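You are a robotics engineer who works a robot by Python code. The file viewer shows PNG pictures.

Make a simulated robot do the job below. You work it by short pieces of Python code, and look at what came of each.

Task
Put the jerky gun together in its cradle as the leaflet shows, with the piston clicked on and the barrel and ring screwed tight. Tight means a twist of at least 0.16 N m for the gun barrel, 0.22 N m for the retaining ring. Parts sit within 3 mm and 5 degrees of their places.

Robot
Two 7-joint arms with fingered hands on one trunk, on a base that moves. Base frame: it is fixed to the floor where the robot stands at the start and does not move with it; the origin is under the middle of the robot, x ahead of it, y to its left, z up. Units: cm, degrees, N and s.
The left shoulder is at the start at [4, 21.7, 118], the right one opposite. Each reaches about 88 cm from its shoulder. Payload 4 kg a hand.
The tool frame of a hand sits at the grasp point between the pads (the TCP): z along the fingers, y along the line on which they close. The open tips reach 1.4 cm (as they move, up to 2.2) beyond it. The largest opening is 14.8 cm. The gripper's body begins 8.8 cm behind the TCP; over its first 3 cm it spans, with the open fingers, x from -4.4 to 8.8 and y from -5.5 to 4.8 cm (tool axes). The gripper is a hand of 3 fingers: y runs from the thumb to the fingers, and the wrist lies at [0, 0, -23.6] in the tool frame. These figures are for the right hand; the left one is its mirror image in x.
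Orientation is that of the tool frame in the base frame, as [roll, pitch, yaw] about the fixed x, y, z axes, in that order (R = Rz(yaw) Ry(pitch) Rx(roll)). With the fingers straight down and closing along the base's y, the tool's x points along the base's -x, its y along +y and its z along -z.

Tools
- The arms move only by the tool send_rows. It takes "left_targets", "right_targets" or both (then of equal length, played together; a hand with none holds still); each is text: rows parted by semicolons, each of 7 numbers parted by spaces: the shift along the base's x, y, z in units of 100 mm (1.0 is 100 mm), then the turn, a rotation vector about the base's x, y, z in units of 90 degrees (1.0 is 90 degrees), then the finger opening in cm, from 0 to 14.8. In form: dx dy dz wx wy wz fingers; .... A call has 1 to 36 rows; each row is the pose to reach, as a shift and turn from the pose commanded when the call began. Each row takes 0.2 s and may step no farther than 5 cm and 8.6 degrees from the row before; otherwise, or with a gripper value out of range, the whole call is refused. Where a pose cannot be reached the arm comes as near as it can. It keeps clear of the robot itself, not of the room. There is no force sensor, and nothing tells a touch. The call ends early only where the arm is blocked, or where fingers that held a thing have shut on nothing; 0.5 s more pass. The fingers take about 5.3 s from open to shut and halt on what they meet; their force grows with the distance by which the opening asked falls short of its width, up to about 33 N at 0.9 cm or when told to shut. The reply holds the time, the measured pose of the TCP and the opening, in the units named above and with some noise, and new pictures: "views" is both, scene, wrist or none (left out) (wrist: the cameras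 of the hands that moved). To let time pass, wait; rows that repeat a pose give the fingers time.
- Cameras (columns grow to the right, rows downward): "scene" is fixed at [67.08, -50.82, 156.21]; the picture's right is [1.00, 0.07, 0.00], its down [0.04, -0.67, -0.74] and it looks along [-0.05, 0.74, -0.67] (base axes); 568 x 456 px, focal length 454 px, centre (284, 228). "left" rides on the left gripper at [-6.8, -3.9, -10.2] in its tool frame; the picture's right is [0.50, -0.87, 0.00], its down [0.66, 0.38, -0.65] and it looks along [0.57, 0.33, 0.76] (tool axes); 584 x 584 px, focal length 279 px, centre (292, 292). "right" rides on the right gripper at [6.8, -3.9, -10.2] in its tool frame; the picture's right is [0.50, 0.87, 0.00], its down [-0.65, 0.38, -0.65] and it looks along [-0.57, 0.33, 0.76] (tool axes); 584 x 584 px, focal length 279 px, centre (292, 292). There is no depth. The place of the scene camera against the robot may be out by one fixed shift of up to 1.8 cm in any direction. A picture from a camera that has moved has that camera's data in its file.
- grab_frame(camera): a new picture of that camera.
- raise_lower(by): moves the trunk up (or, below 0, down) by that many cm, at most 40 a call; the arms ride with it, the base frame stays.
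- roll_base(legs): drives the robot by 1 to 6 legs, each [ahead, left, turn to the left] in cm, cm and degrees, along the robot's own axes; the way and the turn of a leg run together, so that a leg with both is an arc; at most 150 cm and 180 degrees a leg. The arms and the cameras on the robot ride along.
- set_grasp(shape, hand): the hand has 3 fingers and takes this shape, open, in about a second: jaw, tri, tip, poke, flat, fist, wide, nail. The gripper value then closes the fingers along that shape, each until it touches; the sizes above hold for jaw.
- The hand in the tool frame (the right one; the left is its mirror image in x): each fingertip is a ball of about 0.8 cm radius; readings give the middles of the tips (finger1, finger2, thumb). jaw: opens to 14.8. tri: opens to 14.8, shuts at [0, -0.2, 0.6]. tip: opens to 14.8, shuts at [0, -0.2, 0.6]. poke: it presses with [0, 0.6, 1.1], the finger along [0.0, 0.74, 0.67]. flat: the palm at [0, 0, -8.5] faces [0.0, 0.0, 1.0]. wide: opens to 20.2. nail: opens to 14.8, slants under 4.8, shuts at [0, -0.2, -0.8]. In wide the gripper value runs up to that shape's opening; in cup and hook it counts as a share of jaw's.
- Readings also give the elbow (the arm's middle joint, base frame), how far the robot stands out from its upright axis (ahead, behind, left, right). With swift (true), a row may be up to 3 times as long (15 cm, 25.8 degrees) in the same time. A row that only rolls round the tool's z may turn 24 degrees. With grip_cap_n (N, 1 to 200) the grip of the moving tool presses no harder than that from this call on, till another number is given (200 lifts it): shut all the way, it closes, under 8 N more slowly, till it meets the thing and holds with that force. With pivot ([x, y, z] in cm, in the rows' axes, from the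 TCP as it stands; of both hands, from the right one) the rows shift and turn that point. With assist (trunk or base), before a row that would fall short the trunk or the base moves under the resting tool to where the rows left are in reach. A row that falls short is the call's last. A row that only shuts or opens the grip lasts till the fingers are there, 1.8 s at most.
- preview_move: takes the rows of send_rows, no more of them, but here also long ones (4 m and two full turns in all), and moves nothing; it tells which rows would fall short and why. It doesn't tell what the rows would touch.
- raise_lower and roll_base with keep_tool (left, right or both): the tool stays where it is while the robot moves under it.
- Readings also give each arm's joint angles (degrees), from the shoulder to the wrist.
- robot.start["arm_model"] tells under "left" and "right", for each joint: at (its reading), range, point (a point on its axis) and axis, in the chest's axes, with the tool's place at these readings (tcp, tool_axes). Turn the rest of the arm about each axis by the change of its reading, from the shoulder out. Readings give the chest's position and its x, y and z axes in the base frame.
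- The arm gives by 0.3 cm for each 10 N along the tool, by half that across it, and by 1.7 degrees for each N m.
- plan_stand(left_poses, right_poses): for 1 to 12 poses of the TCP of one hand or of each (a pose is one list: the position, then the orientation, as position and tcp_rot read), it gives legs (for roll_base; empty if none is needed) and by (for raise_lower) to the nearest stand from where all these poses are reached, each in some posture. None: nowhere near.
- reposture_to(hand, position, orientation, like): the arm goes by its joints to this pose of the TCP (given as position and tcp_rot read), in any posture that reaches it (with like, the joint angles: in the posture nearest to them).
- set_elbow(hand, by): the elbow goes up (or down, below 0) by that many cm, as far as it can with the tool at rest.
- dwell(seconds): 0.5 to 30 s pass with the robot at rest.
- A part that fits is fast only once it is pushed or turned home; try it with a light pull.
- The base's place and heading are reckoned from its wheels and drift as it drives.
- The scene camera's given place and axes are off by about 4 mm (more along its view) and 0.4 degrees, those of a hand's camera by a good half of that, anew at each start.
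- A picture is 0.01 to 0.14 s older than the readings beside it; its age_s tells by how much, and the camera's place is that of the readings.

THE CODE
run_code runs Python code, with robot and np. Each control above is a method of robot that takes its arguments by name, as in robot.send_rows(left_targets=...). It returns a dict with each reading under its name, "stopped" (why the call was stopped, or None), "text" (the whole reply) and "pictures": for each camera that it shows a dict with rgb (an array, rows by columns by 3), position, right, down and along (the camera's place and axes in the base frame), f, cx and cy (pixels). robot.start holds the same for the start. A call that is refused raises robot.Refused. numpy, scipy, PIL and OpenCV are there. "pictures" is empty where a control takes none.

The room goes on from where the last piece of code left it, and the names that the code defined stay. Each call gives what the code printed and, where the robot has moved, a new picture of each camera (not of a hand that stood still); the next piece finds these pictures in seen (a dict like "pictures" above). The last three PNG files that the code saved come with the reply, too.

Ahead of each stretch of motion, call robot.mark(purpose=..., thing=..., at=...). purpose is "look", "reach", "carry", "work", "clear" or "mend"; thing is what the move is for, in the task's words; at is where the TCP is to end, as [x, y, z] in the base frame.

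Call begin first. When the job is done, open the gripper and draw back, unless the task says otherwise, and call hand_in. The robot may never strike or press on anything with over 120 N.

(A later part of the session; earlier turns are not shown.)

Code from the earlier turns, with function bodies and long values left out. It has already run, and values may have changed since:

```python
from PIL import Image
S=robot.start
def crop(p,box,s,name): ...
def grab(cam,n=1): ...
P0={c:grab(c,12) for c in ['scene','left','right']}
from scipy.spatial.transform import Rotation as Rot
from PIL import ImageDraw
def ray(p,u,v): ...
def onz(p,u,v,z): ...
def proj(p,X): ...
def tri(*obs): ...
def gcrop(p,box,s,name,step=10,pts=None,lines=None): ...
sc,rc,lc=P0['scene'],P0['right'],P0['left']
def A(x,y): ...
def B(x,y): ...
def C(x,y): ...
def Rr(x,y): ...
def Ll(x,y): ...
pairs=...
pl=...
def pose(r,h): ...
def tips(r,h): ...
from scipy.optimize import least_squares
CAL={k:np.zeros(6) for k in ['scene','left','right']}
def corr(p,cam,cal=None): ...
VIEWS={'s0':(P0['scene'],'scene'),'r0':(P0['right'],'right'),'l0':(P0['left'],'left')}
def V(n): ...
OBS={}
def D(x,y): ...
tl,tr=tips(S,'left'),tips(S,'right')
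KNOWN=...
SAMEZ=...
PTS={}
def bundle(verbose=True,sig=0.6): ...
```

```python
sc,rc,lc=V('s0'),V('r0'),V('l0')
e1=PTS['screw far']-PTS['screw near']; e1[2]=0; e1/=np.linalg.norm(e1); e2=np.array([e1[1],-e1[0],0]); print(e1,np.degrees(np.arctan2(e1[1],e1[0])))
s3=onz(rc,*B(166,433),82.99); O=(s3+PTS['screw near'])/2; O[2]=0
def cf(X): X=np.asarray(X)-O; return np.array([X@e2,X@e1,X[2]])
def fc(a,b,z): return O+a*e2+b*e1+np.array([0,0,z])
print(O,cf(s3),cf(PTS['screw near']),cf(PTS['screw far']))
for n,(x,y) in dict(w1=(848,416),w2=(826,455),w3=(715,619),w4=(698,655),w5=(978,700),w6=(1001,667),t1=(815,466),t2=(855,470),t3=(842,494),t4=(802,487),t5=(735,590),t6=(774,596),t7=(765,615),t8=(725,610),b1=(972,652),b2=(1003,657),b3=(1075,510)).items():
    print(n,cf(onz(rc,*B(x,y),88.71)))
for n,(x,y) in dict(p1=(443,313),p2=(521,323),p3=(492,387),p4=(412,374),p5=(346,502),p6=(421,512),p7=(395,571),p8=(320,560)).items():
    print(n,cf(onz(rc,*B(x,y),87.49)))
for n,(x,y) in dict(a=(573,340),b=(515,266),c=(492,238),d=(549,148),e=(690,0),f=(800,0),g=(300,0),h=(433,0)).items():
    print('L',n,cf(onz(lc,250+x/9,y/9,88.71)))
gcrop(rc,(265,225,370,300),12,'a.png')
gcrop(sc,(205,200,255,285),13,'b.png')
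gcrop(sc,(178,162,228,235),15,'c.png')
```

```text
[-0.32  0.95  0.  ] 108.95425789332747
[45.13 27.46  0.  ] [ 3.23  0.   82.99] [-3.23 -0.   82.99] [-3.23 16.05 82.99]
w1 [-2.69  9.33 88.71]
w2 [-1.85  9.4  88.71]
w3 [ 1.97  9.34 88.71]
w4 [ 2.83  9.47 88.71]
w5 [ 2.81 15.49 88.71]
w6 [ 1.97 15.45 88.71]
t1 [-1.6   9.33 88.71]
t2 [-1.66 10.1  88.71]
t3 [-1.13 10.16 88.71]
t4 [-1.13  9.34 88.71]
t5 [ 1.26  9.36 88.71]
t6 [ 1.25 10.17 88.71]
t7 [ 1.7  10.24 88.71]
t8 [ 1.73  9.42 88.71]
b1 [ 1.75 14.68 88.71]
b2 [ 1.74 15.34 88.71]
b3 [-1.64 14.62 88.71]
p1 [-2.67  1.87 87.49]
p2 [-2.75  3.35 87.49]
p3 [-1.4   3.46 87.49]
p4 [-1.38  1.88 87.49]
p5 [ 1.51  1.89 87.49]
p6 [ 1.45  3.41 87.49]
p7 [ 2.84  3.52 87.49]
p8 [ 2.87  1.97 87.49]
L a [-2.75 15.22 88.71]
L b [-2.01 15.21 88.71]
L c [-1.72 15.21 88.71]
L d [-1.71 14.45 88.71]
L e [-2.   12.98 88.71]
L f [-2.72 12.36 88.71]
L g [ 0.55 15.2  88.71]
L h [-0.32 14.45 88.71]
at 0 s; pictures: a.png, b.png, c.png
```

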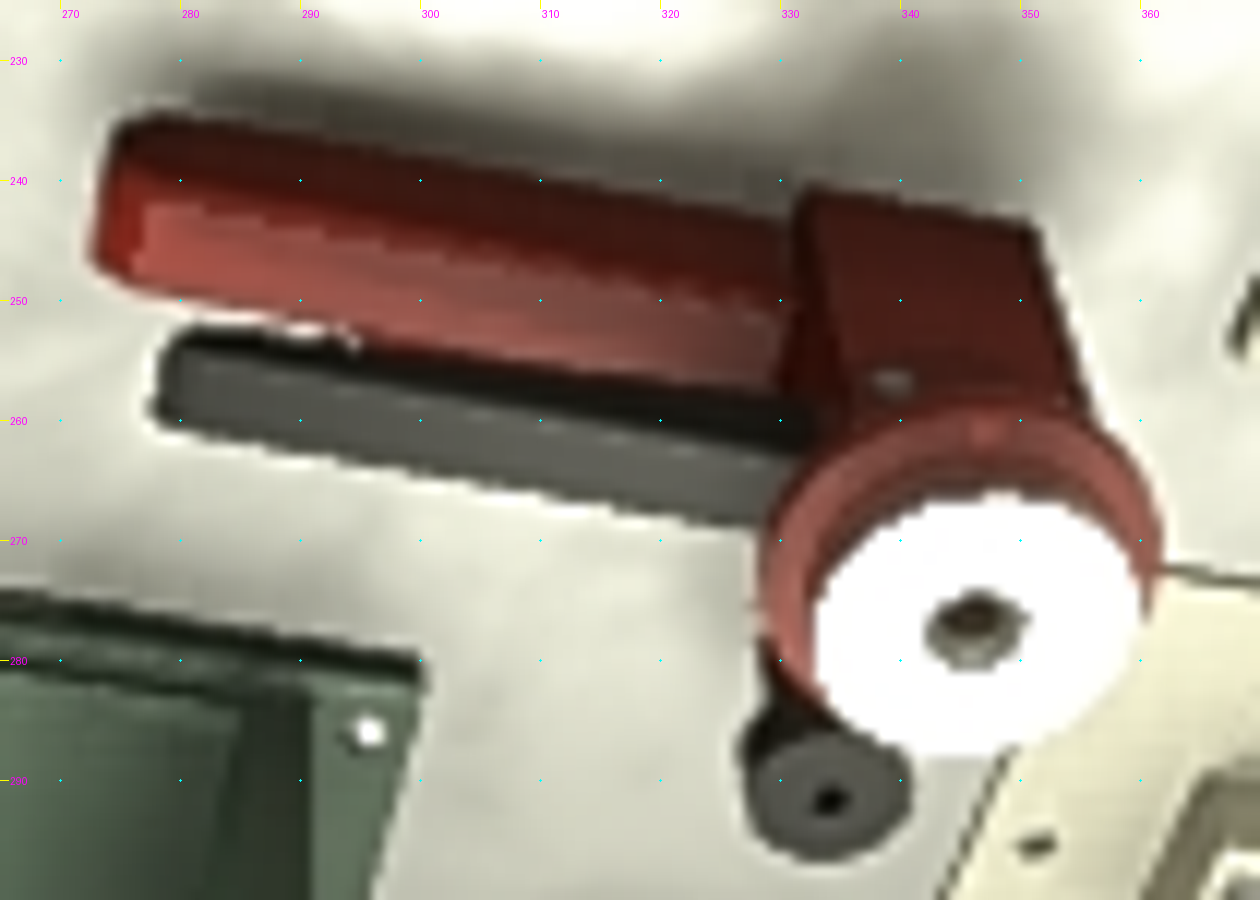

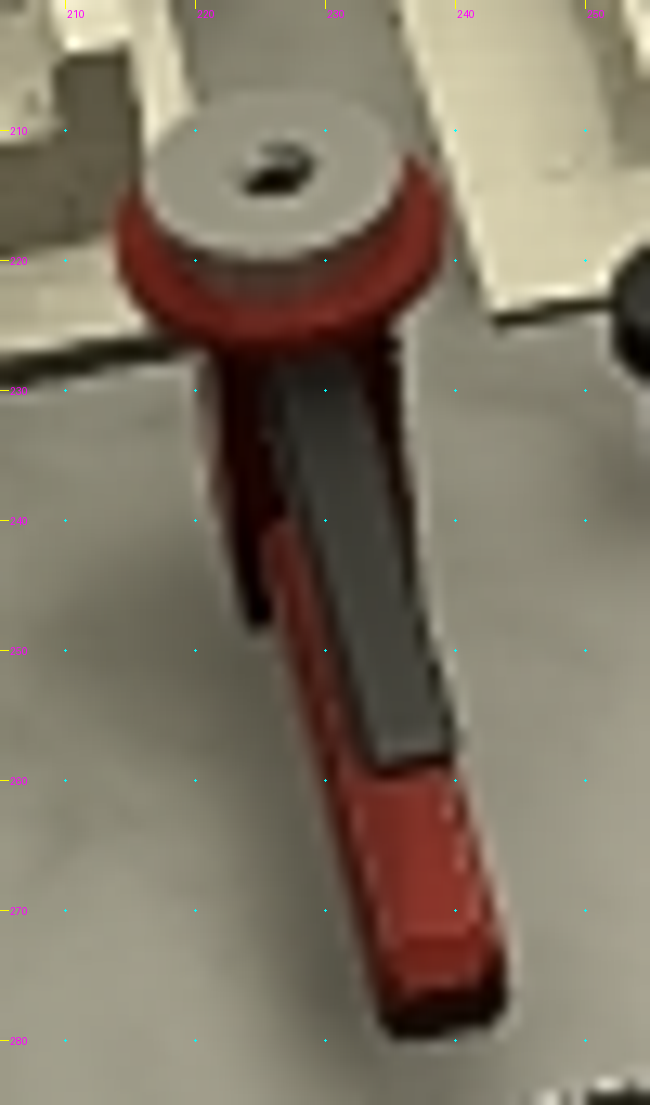

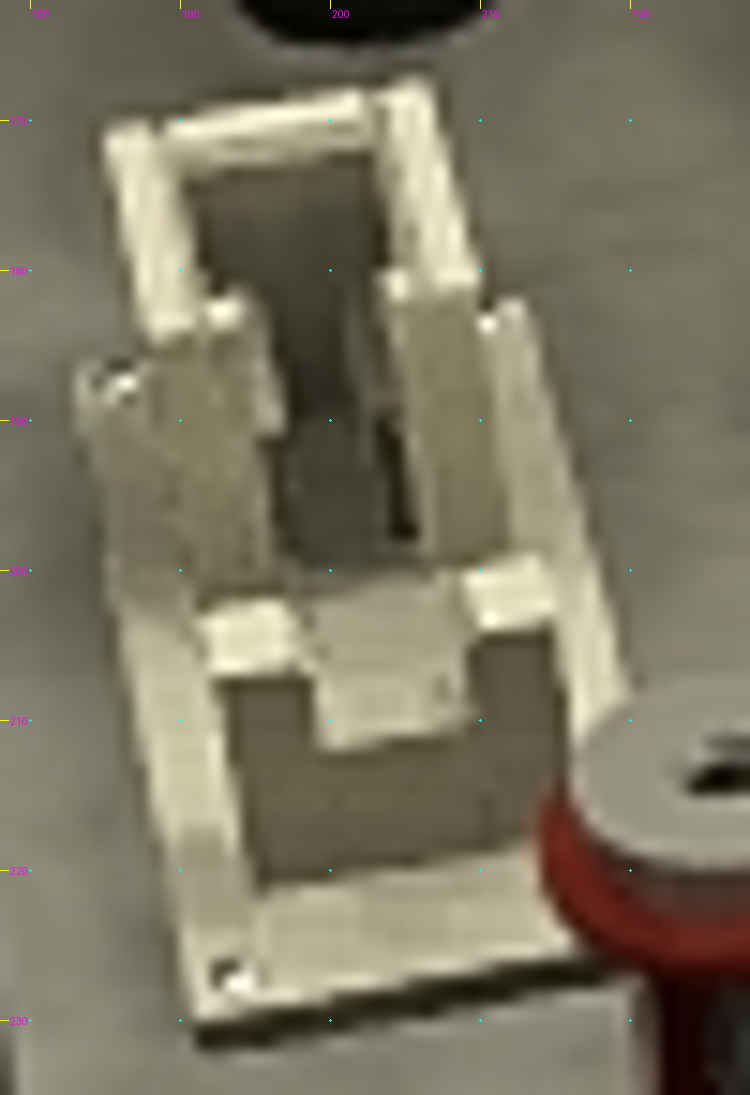

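```python
def a_(x,y): return (265+x/12,225+y/12)
def b_(x,y): return (205+x/13,200+y/13)
def c_(x,y): return (178+x/15,162+y/15)
for n,(a,b) in dict(trigL=((168,352),(378,764)),trigR=((152,420),(450,755)),gripL=((148,200),(385,942)),gripR=((130,272),(470,933)),body=((803,185),(247,632)),hole=((973,630),(275,170))).items():
    X,e=tri((rc,*a_(*a)),(sc,*b_(*b))); print(n,X,cf(X),e)
for z in (82.3,82.5):
    print(z,[cf(onz(rc,*a_(*a),z)) for a in [(803,185),(1038,220),(170,113),(790,218)]])
for z in (88.7,89):
    print(z,[cf(onz(rc,*a_(*a),z)) for a in [(168,352),(800,452),(158,428),(760,527)]])
print('rest floor',cf(tri((rc,*B(325,438)),(sc,*c_(468,728)))[0]),cf(tri((rc,*B(385,338)),(sc,*c_(320,750)))[0]))
print('plate bottom',cf(tri((rc,*B(265,91)),(sc,*c_(198,1052)))[0]))
def circ(c,r,n=48): return [np.array(c)+r*np.array([np.cos(t),np.sin(t),0]) for t in np.linspace(0,2*np.pi,n)]
h=PTS['head hole']
L=[circ(h,2.05),circ(h,.5),circ(h-[0,0,1.0],2.55),circ(h-[0,0,1.4],2.55)]
gcrop(rc,(265,225,370,300),12,'a.png',lines=L,step=0)
gcrop(sc,(205,200,255,285),13,'b.png',lines=L,step=0)
print('rod base',onz(sc,*C(792,757),82.7)); rb=onz(sc,*C(792,757),82.7)
def heightat(p,u,v,xy):
    o,d=ray(p,u,v); t=(np.array(xy[:2])-o[:2])@d[:2]/(d[:2]@d[:2]); return o+t*d
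for n,q in dict(top=(767,98),collar=(769,137),holder=(788,645)).items(): print(n,heightat(sc,*C(*q),rb))
print('ring',onz(sc,248,388,84.3))
b=PTS['barrel top']; nz=PTS['noz top']
L=[circ(b,2.35),circ(b,2.1),circ([b[0],b[1],82.4],2.55),circ([b[0],b[1],83.9],2.55),circ([nz[0],nz[1],82.7],2.3),circ([nz[0],nz[1],82.7],1.6),circ(rb,2.3)]
gcrop(lc,(0,0,240,220),5,'c.png',lines=L,step=0)
```

```text
trigL [54.16 11.81 88.26] [  3.46 -17.74  88.26] [0.03 0.03]
trigR [55.26 12.14 88.23] [  4.61 -17.79  88.23] [0.05 0.05]
gripL [54.1  11.31 84.7 ] [  3.23 -18.19  84.7 ] [0.03 0.03]
gripR [55.39 11.7  84.56] [  4.58 -18.25  84.56] [0.01 0.01]
body [50.17 20.51 82.26] [ 2.51 -8.21 82.26] [0. 0.]
hole [51.04 22.79 90.93] [ 4.07 -6.33 90.93] [0.03 0.03]
82.3 [array([ 2.48, -8.23, 82.3 ]), array([ 2.38, -4.49, 82.3 ]), array([  3.12, -17.96,  82.3 ]), array([ 3.08, -8.26, 82.3 ])]
82.5 [array([ 2.38, -8.28, 82.5 ]), array([ 2.27, -4.56, 82.5 ]), array([  3.01, -17.97,  82.5 ]), array([ 2.97, -8.31, 82.5 ])]
88.7 [array([  3.21, -17.76,  88.7 ]), array([ 3.14, -8.81, 88.7 ]), array([  4.46, -17.69,  88.7 ]), array([ 4.49, -9.01, 88.7 ])]
89 [array([  3.01, -17.78,  89.  ]), array([ 2.95, -8.9 , 89.  ]), array([  4.26, -17.71,  89.  ]), array([ 4.29, -9.1 , 89.  ])]
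rest floor [ 1.05  1.71 85.87] [-1.24  1.92 85.78]
plate bottom [-3.99 -0.69 82.2 ]
rod base [54.52 67.28 82.7 ]
top [ 54.41  67.27 105.19]
collar [ 54.43  67.27 104.  ]
holder [54.51 67.28 86.91]
ring [ 59.89 -13.85  84.3 ]
at 0 s; pictures: a.png, b.png, c.png
```

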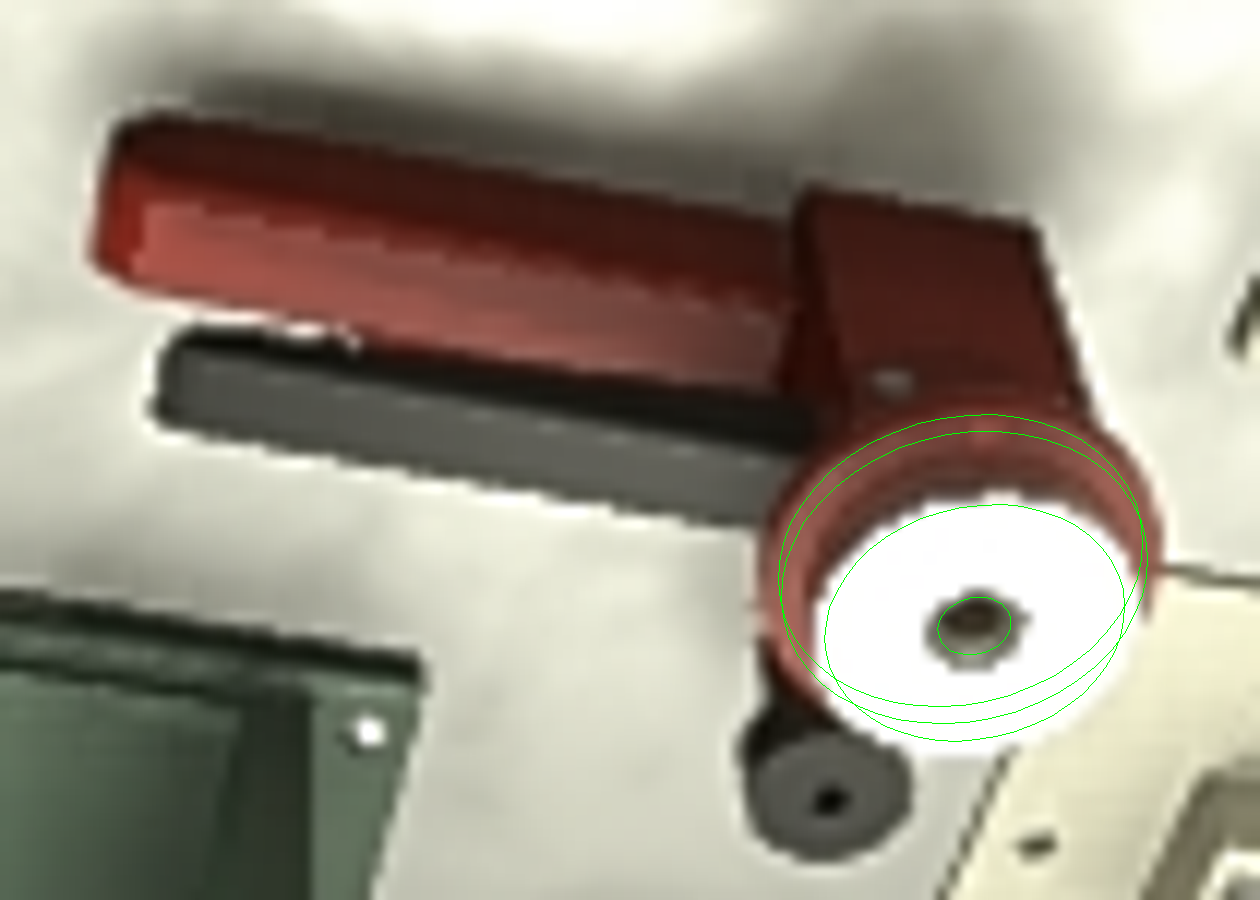

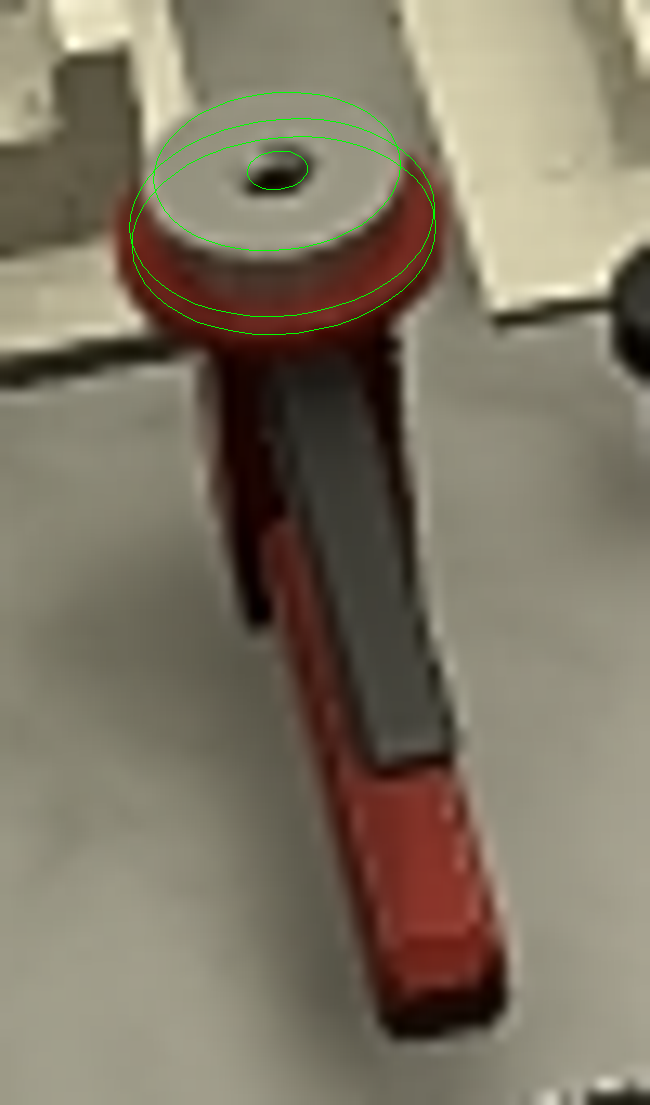

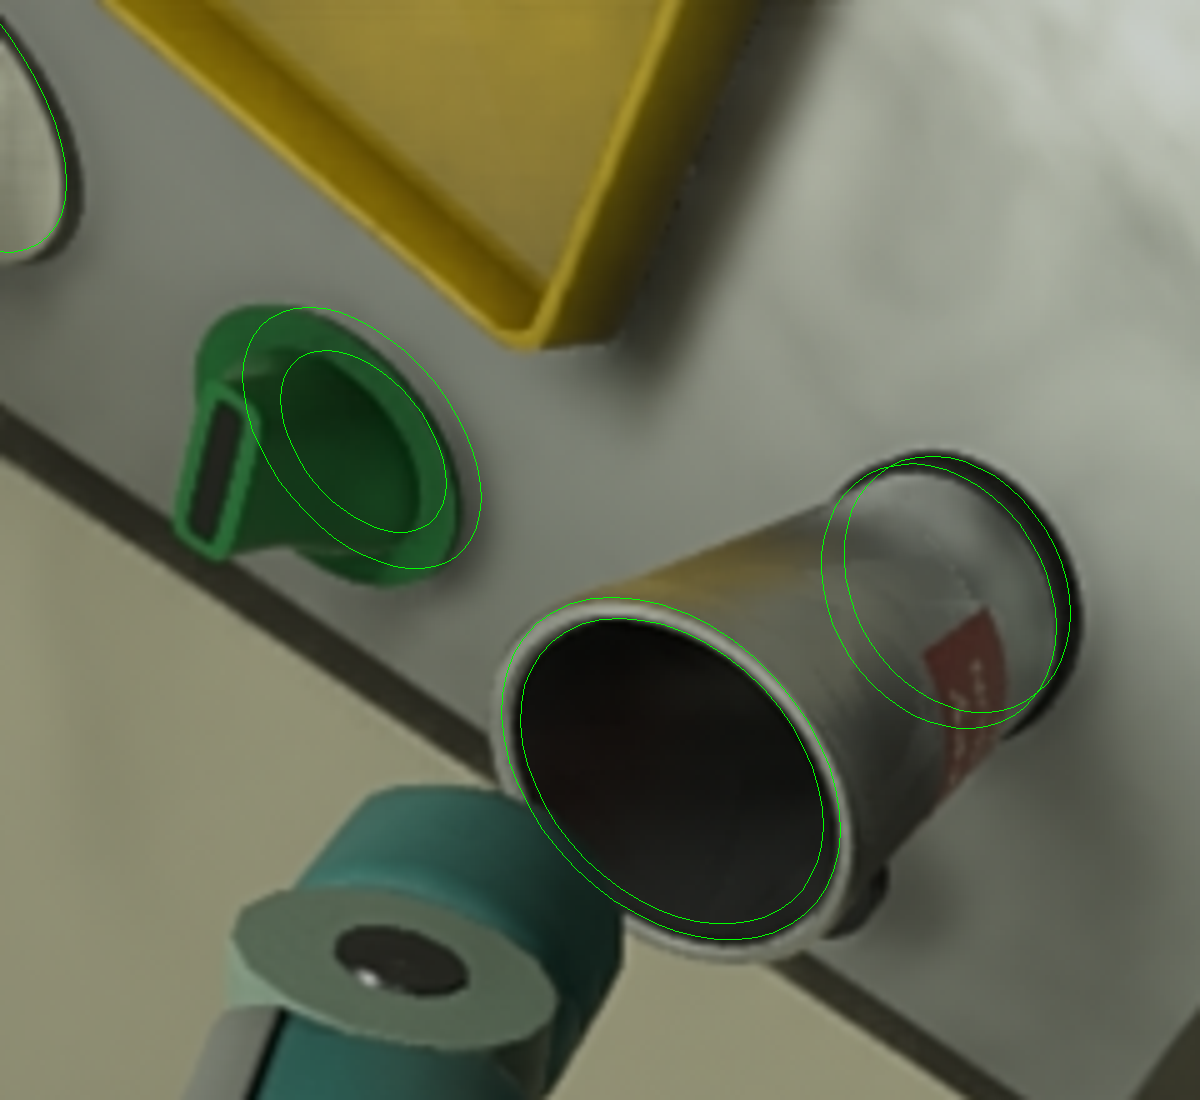

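```python
ZT=82.25
print('edge',[cf(onz(rc,*q,ZT)) for q in [(0,117),(150,152),(270,175),(460,213)]],[cf(onz(lc,*q,ZT)) for q in [(219,228),(392,0)]])
print('feet',[cf(onz(rc,*q,0)) for q in [(412,148),(441,130),(146,60),(174,93)]])
print('cream corner',cf(tri((lc,256,256),(sc,*D(553,760)))[0]))
print('wall/floor',[cf(onz(lc,*q,0)) for q in [(190,340),(305,392),(470,295),(235,340)]])
print('base edge',[onz(lc,*q,25) for q in [(381,110),(400,175),(420,15)]])
print('ledge foot',cf(onz(sc,*C(915,668),ZT)),cf(onz(rc,*Rr(500,735),ZT)))
for n,(a,b) in dict(mtBR=((160+760/4.5,50+612/4.5),(100+742/3.5,340+115/3.5))).items(): print(n,cf(tri((sc,*a),(rc,*b))[0]))
X=tri((sc,160+760/4.5,50+612/4.5),(rc,100+742/3.5,340+115/3.5))[0]
bl=onz(sc,*C(963,418),X[2]); print('mt BL',cf(bl))
o,d=ray(sc,337,1); t=((bl-o)@e1)/(d@e1); print('mt TL',cf(o+t*d))
print('robot',cf([0,0,0]))
for k in ['barrel top','noz top','piston top','orange top']: print(k,cf(PTS[k]))
print(cf(rb),cf(onz(sc,248,388,84.3)))
ax=fc(0,12.2,0)
Lp=[list(rb[:2])+[102,180,0,180],list(rb[:2])+[110,180,0,180],list(ax[:2])+[122,180,0,180],list(nz[:2])+[85,180,0,180],list(b[:2])+[96,180,0,180]]
Rp=[list(h[:2])+[90,180,0,180],list(ax[:2])+[93,180,0,180],list(ax[:2])+[117,180,0,180],[69.08,-4.43,83.8,180,0,180],[59.9,-13.85,83.8,180,0,180]]
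print(robot.plan_stand(left_poses=Lp,right_poses=Rp)['text'])
import inspect
print([m for m in dir(robot) if not m.startswith('_')])
```

```text
edge [array([ -7.4 , -58.89,  82.25]), array([ -6.73, -39.1 ,  82.25]), array([ -6.87, -21.07,  82.25]), array([-6.87, 11.89, 82.25])] [array([-6.86, 39.3 , 82.25]), array([-6.65,  8.11, 82.25])]
feet [array([-1.95, 34.63,  0.  ]), array([-10.33,  42.99,   0.  ]), array([-10.15, -70.25,   0.  ]), array([ -2.25, -61.34,   0.  ])]
cream corner [-14.28  39.92  82.01]
wall/floor [array([-46.48, 171.83,   0.  ]), array([-149.56,  170.26,    0.  ]), array([-148.68,   29.89,   -0.  ]), array([-69.15, 152.13,   0.  ])]
base edge [array([13.78, 27.15, 25.  ]), array([-6.98, 27.51, 25.  ]), array([27.94, 12.74, 25.  ])]
ledge foot [27.48 39.95 82.25] [27.6   5.12 82.25]
mtBR [27.36 -6.62 93.96]
mt BL [27.85 34.97 93.96]
mt TL [ 42.45  34.97 119.77]
robot [-51.6  -11.32   0.  ]
barrel top [ 2.96 29.12 97.86]
noz top [13.97 35.01 87.43]
piston top [ 12.3  -37.95  84.43]
orange top [ 19.54 -37.66  87.82]
[21.82 34.61 82.7 ] [  0.55 -43.86  84.3 ]
legs: None
by: None
['Refused', 'start']
at 0 s; pictures: scene
```

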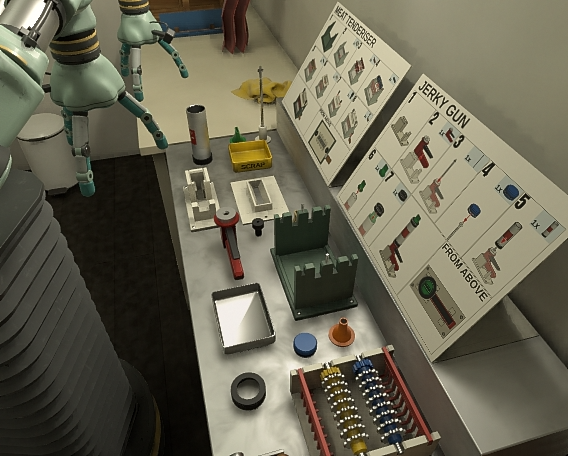

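```python
AM=S['arm_model']
def rod(a,t):
    K=np.array([[0,-a[2],a[1]],[a[2],0,-a[0]],[-a[1],a[0],0]]); return np.eye(3)+np.sin(t)*K+(1-np.cos(t))*K@K
def fk(hd,q):
    m=AM[hd]; R=np.eye(3); t=np.zeros(3); pts=[]
    for i in range(7):
        a=np.array(m['axis'][i]); a=a/np.linalg.norm(a); p=np.array(m['point'][i]); pts.append(R@p+t)
        Ri=rod(a,np.radians(q[i]-m['at'][i])); t=t+R@(p-Ri@p); R=R@Ri
    return R@np.array(m['tcp'])+t,R@np.array(m['tool_axes']).T,pts
def Rd(psi): return Rot.from_euler('xyz',[180,0,180+psi],degrees=True)   # psi=0: thumb toward -y
def ik(hd,p,R,q0,w=0.002):
    lo,hi=np.array(AM[hd]['range']).T; Rm=R.as_matrix()
    def f(q):
        a,b,_=fk(hd,q); return np.concatenate([a-p,20*Rot.from_matrix(b@Rm.T).as_rotvec(),w*(q-q0)])
    s=least_squares(f,np.clip(q0,lo+3.1,hi-3.1),bounds=(lo+3,hi-3)); return s.x,np.linalg.norm(s.fun[:6])
for hd in AM:
    P=np.array(AM[hd]['point']); print(np.linalg.norm(P[3]-P[1]),np.linalg.norm(P[5]-P[3]))
T={'left':dict(rod=(21.8,34.6,102),rodup=(21.8,34.6,108),rodover=(0,12.2,115),rodin=(0,12.2,102),bar=(3,29.1,96),barup=(3,29.1,121),barover=(0,12.2,121),barin=(0,12.2,107),noz=(14,35,84),nozover=(0,12.2,113)),
'right':dict(han=(4,-6.3,89.5),hanover=(0,12.2,98),hanin=(0,12.2,93),pis=(12.3,-38,83.6),pisover=(0,12.2,109),ring=(.55,-43.9,83.6),ringover=(0,12.2,116),ringin=(0,12.2,109))}
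for (a,bb,zc) in [(-40,3,118),(-41,2,126)]:
  print(a,bb,zc)
  for hd in T:
    for k,X in T[hd].items():
        q,e=ik(hd,np.array(X)-[a+.38,bb,zc],Rd(0 if hd=='left' else 90),np.array([40,60,-30,80,-90,110,0.]))
        print(' ',hd,k,np.round(q),round(e,2),fk(hd,q)[2][3]+[a,bb,zc])
```

```text
36.64154063354869 27.936823369882266
36.644958725587344 27.944926194212787
-40 3 118
  left rod [  97.   35.  -90.   59. -127.  119. -107.] 0.0 [ -5.05  42.94 122.25]
  left rodup [ 105.   33.  -94.   54. -126.  125. -113.] 0.0 [ -5.09  41.66 126.22]
  left rodover [ 109.   27.  -76.  108. -115.  133.  -52.] 0.0 [ -4.73  38.47 130.1 ]
  left rodin [  93.   29.  -79.  119. -125.  124.  -42.] 0.0 [ -3.11  39.55 120.56]
  left bar [  82.   54.  -77.  117. -133.  122.  -69.] 0.0 [-12.63  52.18 115.63]
  left barup [ 124.   47.  -90.   98. -119.  143.  -90.] 0.0 [-13.79  48.82 133.5 ]
  left barover [ 118.   26.  -78.  100. -112.  138.  -60.] 0.0 [ -6.45  37.61 134.64]
  left barin [  99.   28.  -77.  116. -120.  127.  -45.] 0.0 [ -3.43  39.23 124.18]
  left noz [  72.   47.  -80.   84. -134.  103.  -86.] 0.0 [-10.4   49.01 110.29]
  left nozover [ 107.   28.  -76.  110. -116.  132.  -50.] 0.0 [ -4.31  38.69 128.61]
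  right han [  72.   27.  -75.  110. -148.  127.   35.] 0.0 [ -3.93 -32.74 108.14]
  right hanover [  85.   -1.  -77.   97. -141.  130.   50.] 0.0 [ -0.05 -15.04 115.35]
  right hanin [  78.   -1.  -79.   97. -146.  128.   50.] 0.0 [ -0.56 -15.24 111.29]
  right pis [  62.   53.  -64.   81. -142.  110.  -11.] 0.0 [-14.64 -46.63 107.96]
  right pisover [  99.   -2.  -74.   91. -130.  134.   46.] 0.0 [ -0.59 -14.56 124.54]
  right ring [  41.   72.  -49.  102. -138.  105.   -8.] 0.0 [-26.16 -53.   109.32]
  right ringover [ 108.   -3.  -73.   84. -125.  137.   40.] 0.0 [ -2.22 -14.13 130.39]
  right ringin [  99.   -2.  -74.   91. -130.  134.   46.] 0.0 [ -0.59 -14.56 124.54]
-41 2 126
  left rod [  88.   35.  -87.   55. -128.  111. -105.] 0.0 [ -5.62  41.65 125.25]
  left rodup [  95.   34.  -90.   54. -127.  117. -109.] 0.0 [ -5.58  41.36 129.04]
  left rodover [  99.   30.  -78.  114. -121.  127.  -48.] 0.0 [ -4.81  39.04 132.19]
  left rodin [  84.   31.  -83.  119. -133.  118.  -42.] 0.0 [ -4.71  39.68 122.96]
  left bar [  71.   54.  -77.  114. -138.  113.  -69.] 0.0 [-14.53  51.16 119.08]
  left barup [ 110.   51.  -84.  105. -123.  137.  -84.] 0.0 [-13.7   49.81 135.32]
  left barover [ 107.   29.  -77.  109. -116.  132.  -53.] 0.0 [ -5.66  38.46 136.6 ]
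  left barin [  89.   31.  -81.  118. -128.  121.  -44.] 0.0 [ -4.49  39.53 126.46]
  left noz [  64.   43.  -79.   73. -134.   93.  -88.] 0.0 [-11.2   46.04 114.12]
  left nozover [  97.   30.  -78.  116. -122.  126.  -47.] 0.0 [ -4.64  39.19 130.74]
  right han [  62.   24.  -76.  103. -155.  120.   33.] 0.0 [ -6.47 -32.25 110.73]
  right hanover [  75.   -2.  -81.   93. -148.  125.   49.] 0.0 [ -2.1  -15.35 117.27]
  right hanin [  69.   -2.  -82.   91. -153.  122.   48.] 0.0 [ -3.25 -15.42 113.49]
  right pis [  55.   47.  -64.   72. -142.   99.  -10.] 0.0 [-14.72 -44.99 111.9 ]
  right pisover [  89.   -3.  -77.   92. -138.  130.   48.] 0.0 [ -1.08 -14.98 126.12]
  right ring [  36.   66.  -51.   95. -140.   96.   -5.] 0.0 [-25.82 -52.21 113.17]
  right ringover [  98.   -4.  -75.   88. -131.  133.   45.] 0.0 [ -1.6  -14.65 131.94]
  right ringin [  89.   -3.  -77.   92. -138.  130.   48.] 0.0 [ -1.08 -14.98 126.12]
at 0 s; pictures: none, as the robot has not moved
```

```python
def P6(X,psi): return [float(v) for v in fc(*X)]+[180,0,(180+19+psi+180)%360-180]
for hd in T:
    for k,X in T[hd].items():
        r=robot.plan_stand(**{hd+'_poses':[P6(X,0 if hd=='left' else 90)]}); print(hd,k,r['legs'],r['by'])
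    r=robot.plan_stand(**{hd+'_poses':[P6(X,0 if hd=='left' else 90) for X in T[hd].values()]}); print('ALL',r['legs'],r['by'])
```

```text
left rod [[15.0, 15.0, 0.0]] 0.0
left rodup [[15.0, 15.0, 0.0]] 0.0
left rodover [] 0.0
left rodin [] 0.0
left bar [] 0.0
left barup [] 10.0
left barover [] 0.0
left barin [] 0.0
left noz [[7.5, 7.5, 0.0]] 0.0
left nozover [] 0.0
ALL [[7.5, 22.5, 0.0]] 0.0
right han [[7.5, 15.0, 0.0]] 0.0
right hanover [[7.5, 22.5, 0.0]] 0.0
right hanin [[7.5, 22.5, 0.0]] 0.0
right pis [[15.0, 15.0, 0.0]] 0.0
right pisover [[7.5, 22.5, 0.0]] 0.0
right ring [[7.5, 0.0, 0.0]] 0.0
right ringover [[7.5, 22.5, 0.0]] 10.0
right ringin [[7.5, 22.5, 0.0]] 0.0
ALL [[15.0, 15.0, 0.0], [0.0, 0.0, 15.0]] 0.0
at 0 s; pictures: scene
```

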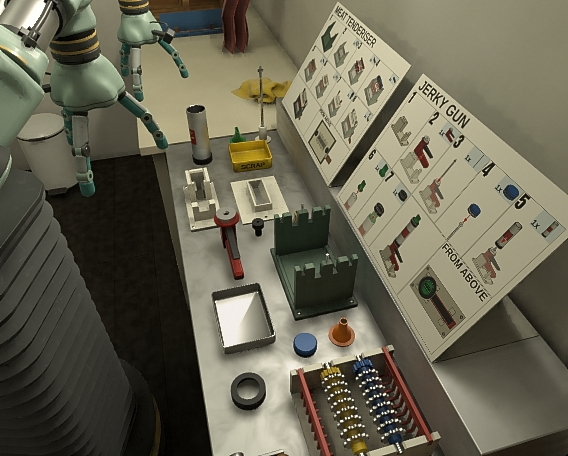

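```python
robot.mark(purpose='reach',thing='jerky gun handle',at=[float(v) for v in fc(0,6.3,117)])
r=robot.roll_base(legs=[[11.3,14.8,19.1]]); print(r['text']); LAST=r
def snap(tag,cams=('scene','left','right'),n=8):
    for c in cams: VIEWS[c[0]+tag]=(grab(c,n),c)
snap('1')
```

```text
clock: 2.0
left_position: [22.13, 71.25, 109.76]
left_tcp_rot: [-179.8, -0.2, -160.5]
left_width: 14.79
left_shape: jaw
left_fingertips: [[-7.17, 4.07, 0.59], [7.13, 4.06, 0.6], [-0.02, -8.15, 0.62]]
left_joint angles: [12.2, 111.1, 0.2, 116.2, -102.5, 112.4, -102.4]
left_elbow: [-5.88, 70.47, 131.58]
right_position: [43.08, 33.85, 117.12]
right_tcp_rot: [-179.8, -0.4, -160.7]
right_width: 14.78
right_shape: jaw
right_fingertips: [[7.14, 4.15, 0.63], [-7.08, 4.03, 0.56], [0.03, -8.23, 0.64]]
right_joint angles: [115.3, 5.9, -78.1, 94.5, -107.9, 126.4, 139.2]
right_elbow: [51.04, 7.55, 134.29]
trunk travel left (down, up): [-35.0, 15.5]
robot x, y, heading: [8.45, 16.8, 19.6]
stands out: [46.4, 27.6, 63.9, 28.2]
chest position: [9.05, 16.93, 117.97]
chest axes: [[0.9429, 0.333, -0.0041], [-0.333, 0.9429, -0.004], [0.0026, 0.0052, 1.0]]
at 2 s; pictures: scene, right, left
```

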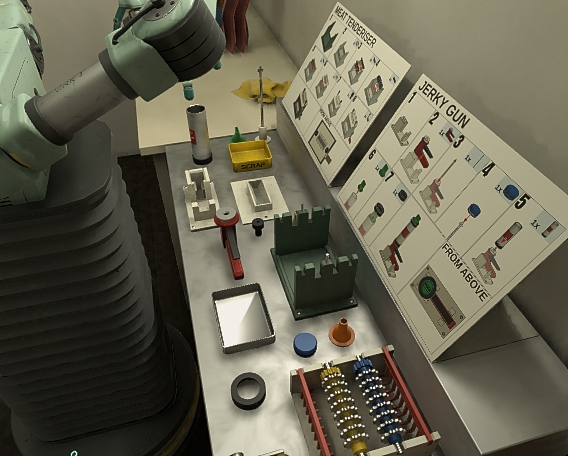

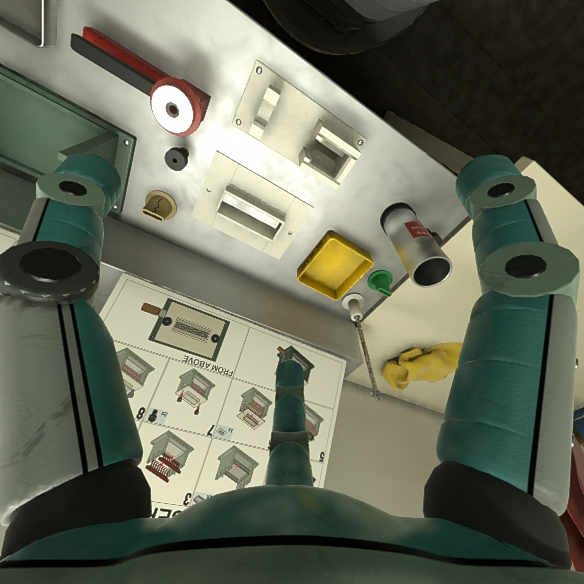

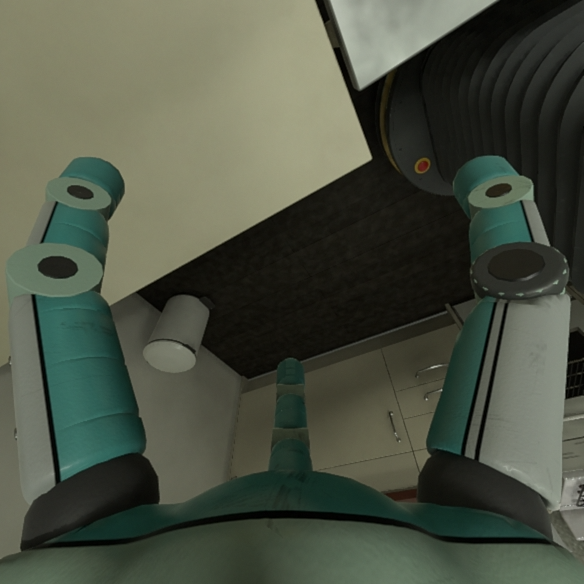

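```python
r1=V('r1')
pp=list(PTS.values())+[s3]
gcrop(r1,(225,50,375,195),8,'a.png',pts=pp)
gcrop(r1,(60,15,235,200),6,'b.png',pts=pp)
gcrop(r1,(265,190,465,410),5.5,'c.png',pts=pp+[rb,[rb[0],rb[1],104]])
ps=[robot.grab_frame(camera='right')['pictures']['right'] for i in range(5)]
np.set_printoptions(precision=4)
for p in ps: print(p['position'],p['along'])
np.set_printoptions(precision=2)
```

```text
[ 38.12  28.06 127.36] [ 0.4228  0.4929 -0.7605]
[ 38.12  28.06 127.36] [ 0.4228  0.4929 -0.7605]
[ 38.12  28.06 127.36] [ 0.4228  0.4929 -0.7605]
[ 38.12  28.06 127.36] [ 0.4228  0.4929 -0.7605]
[ 38.12  28.06 127.36] [ 0.4228  0.4929 -0.7605]
at 2 s; pictures: a.png, b.png, c.png
```

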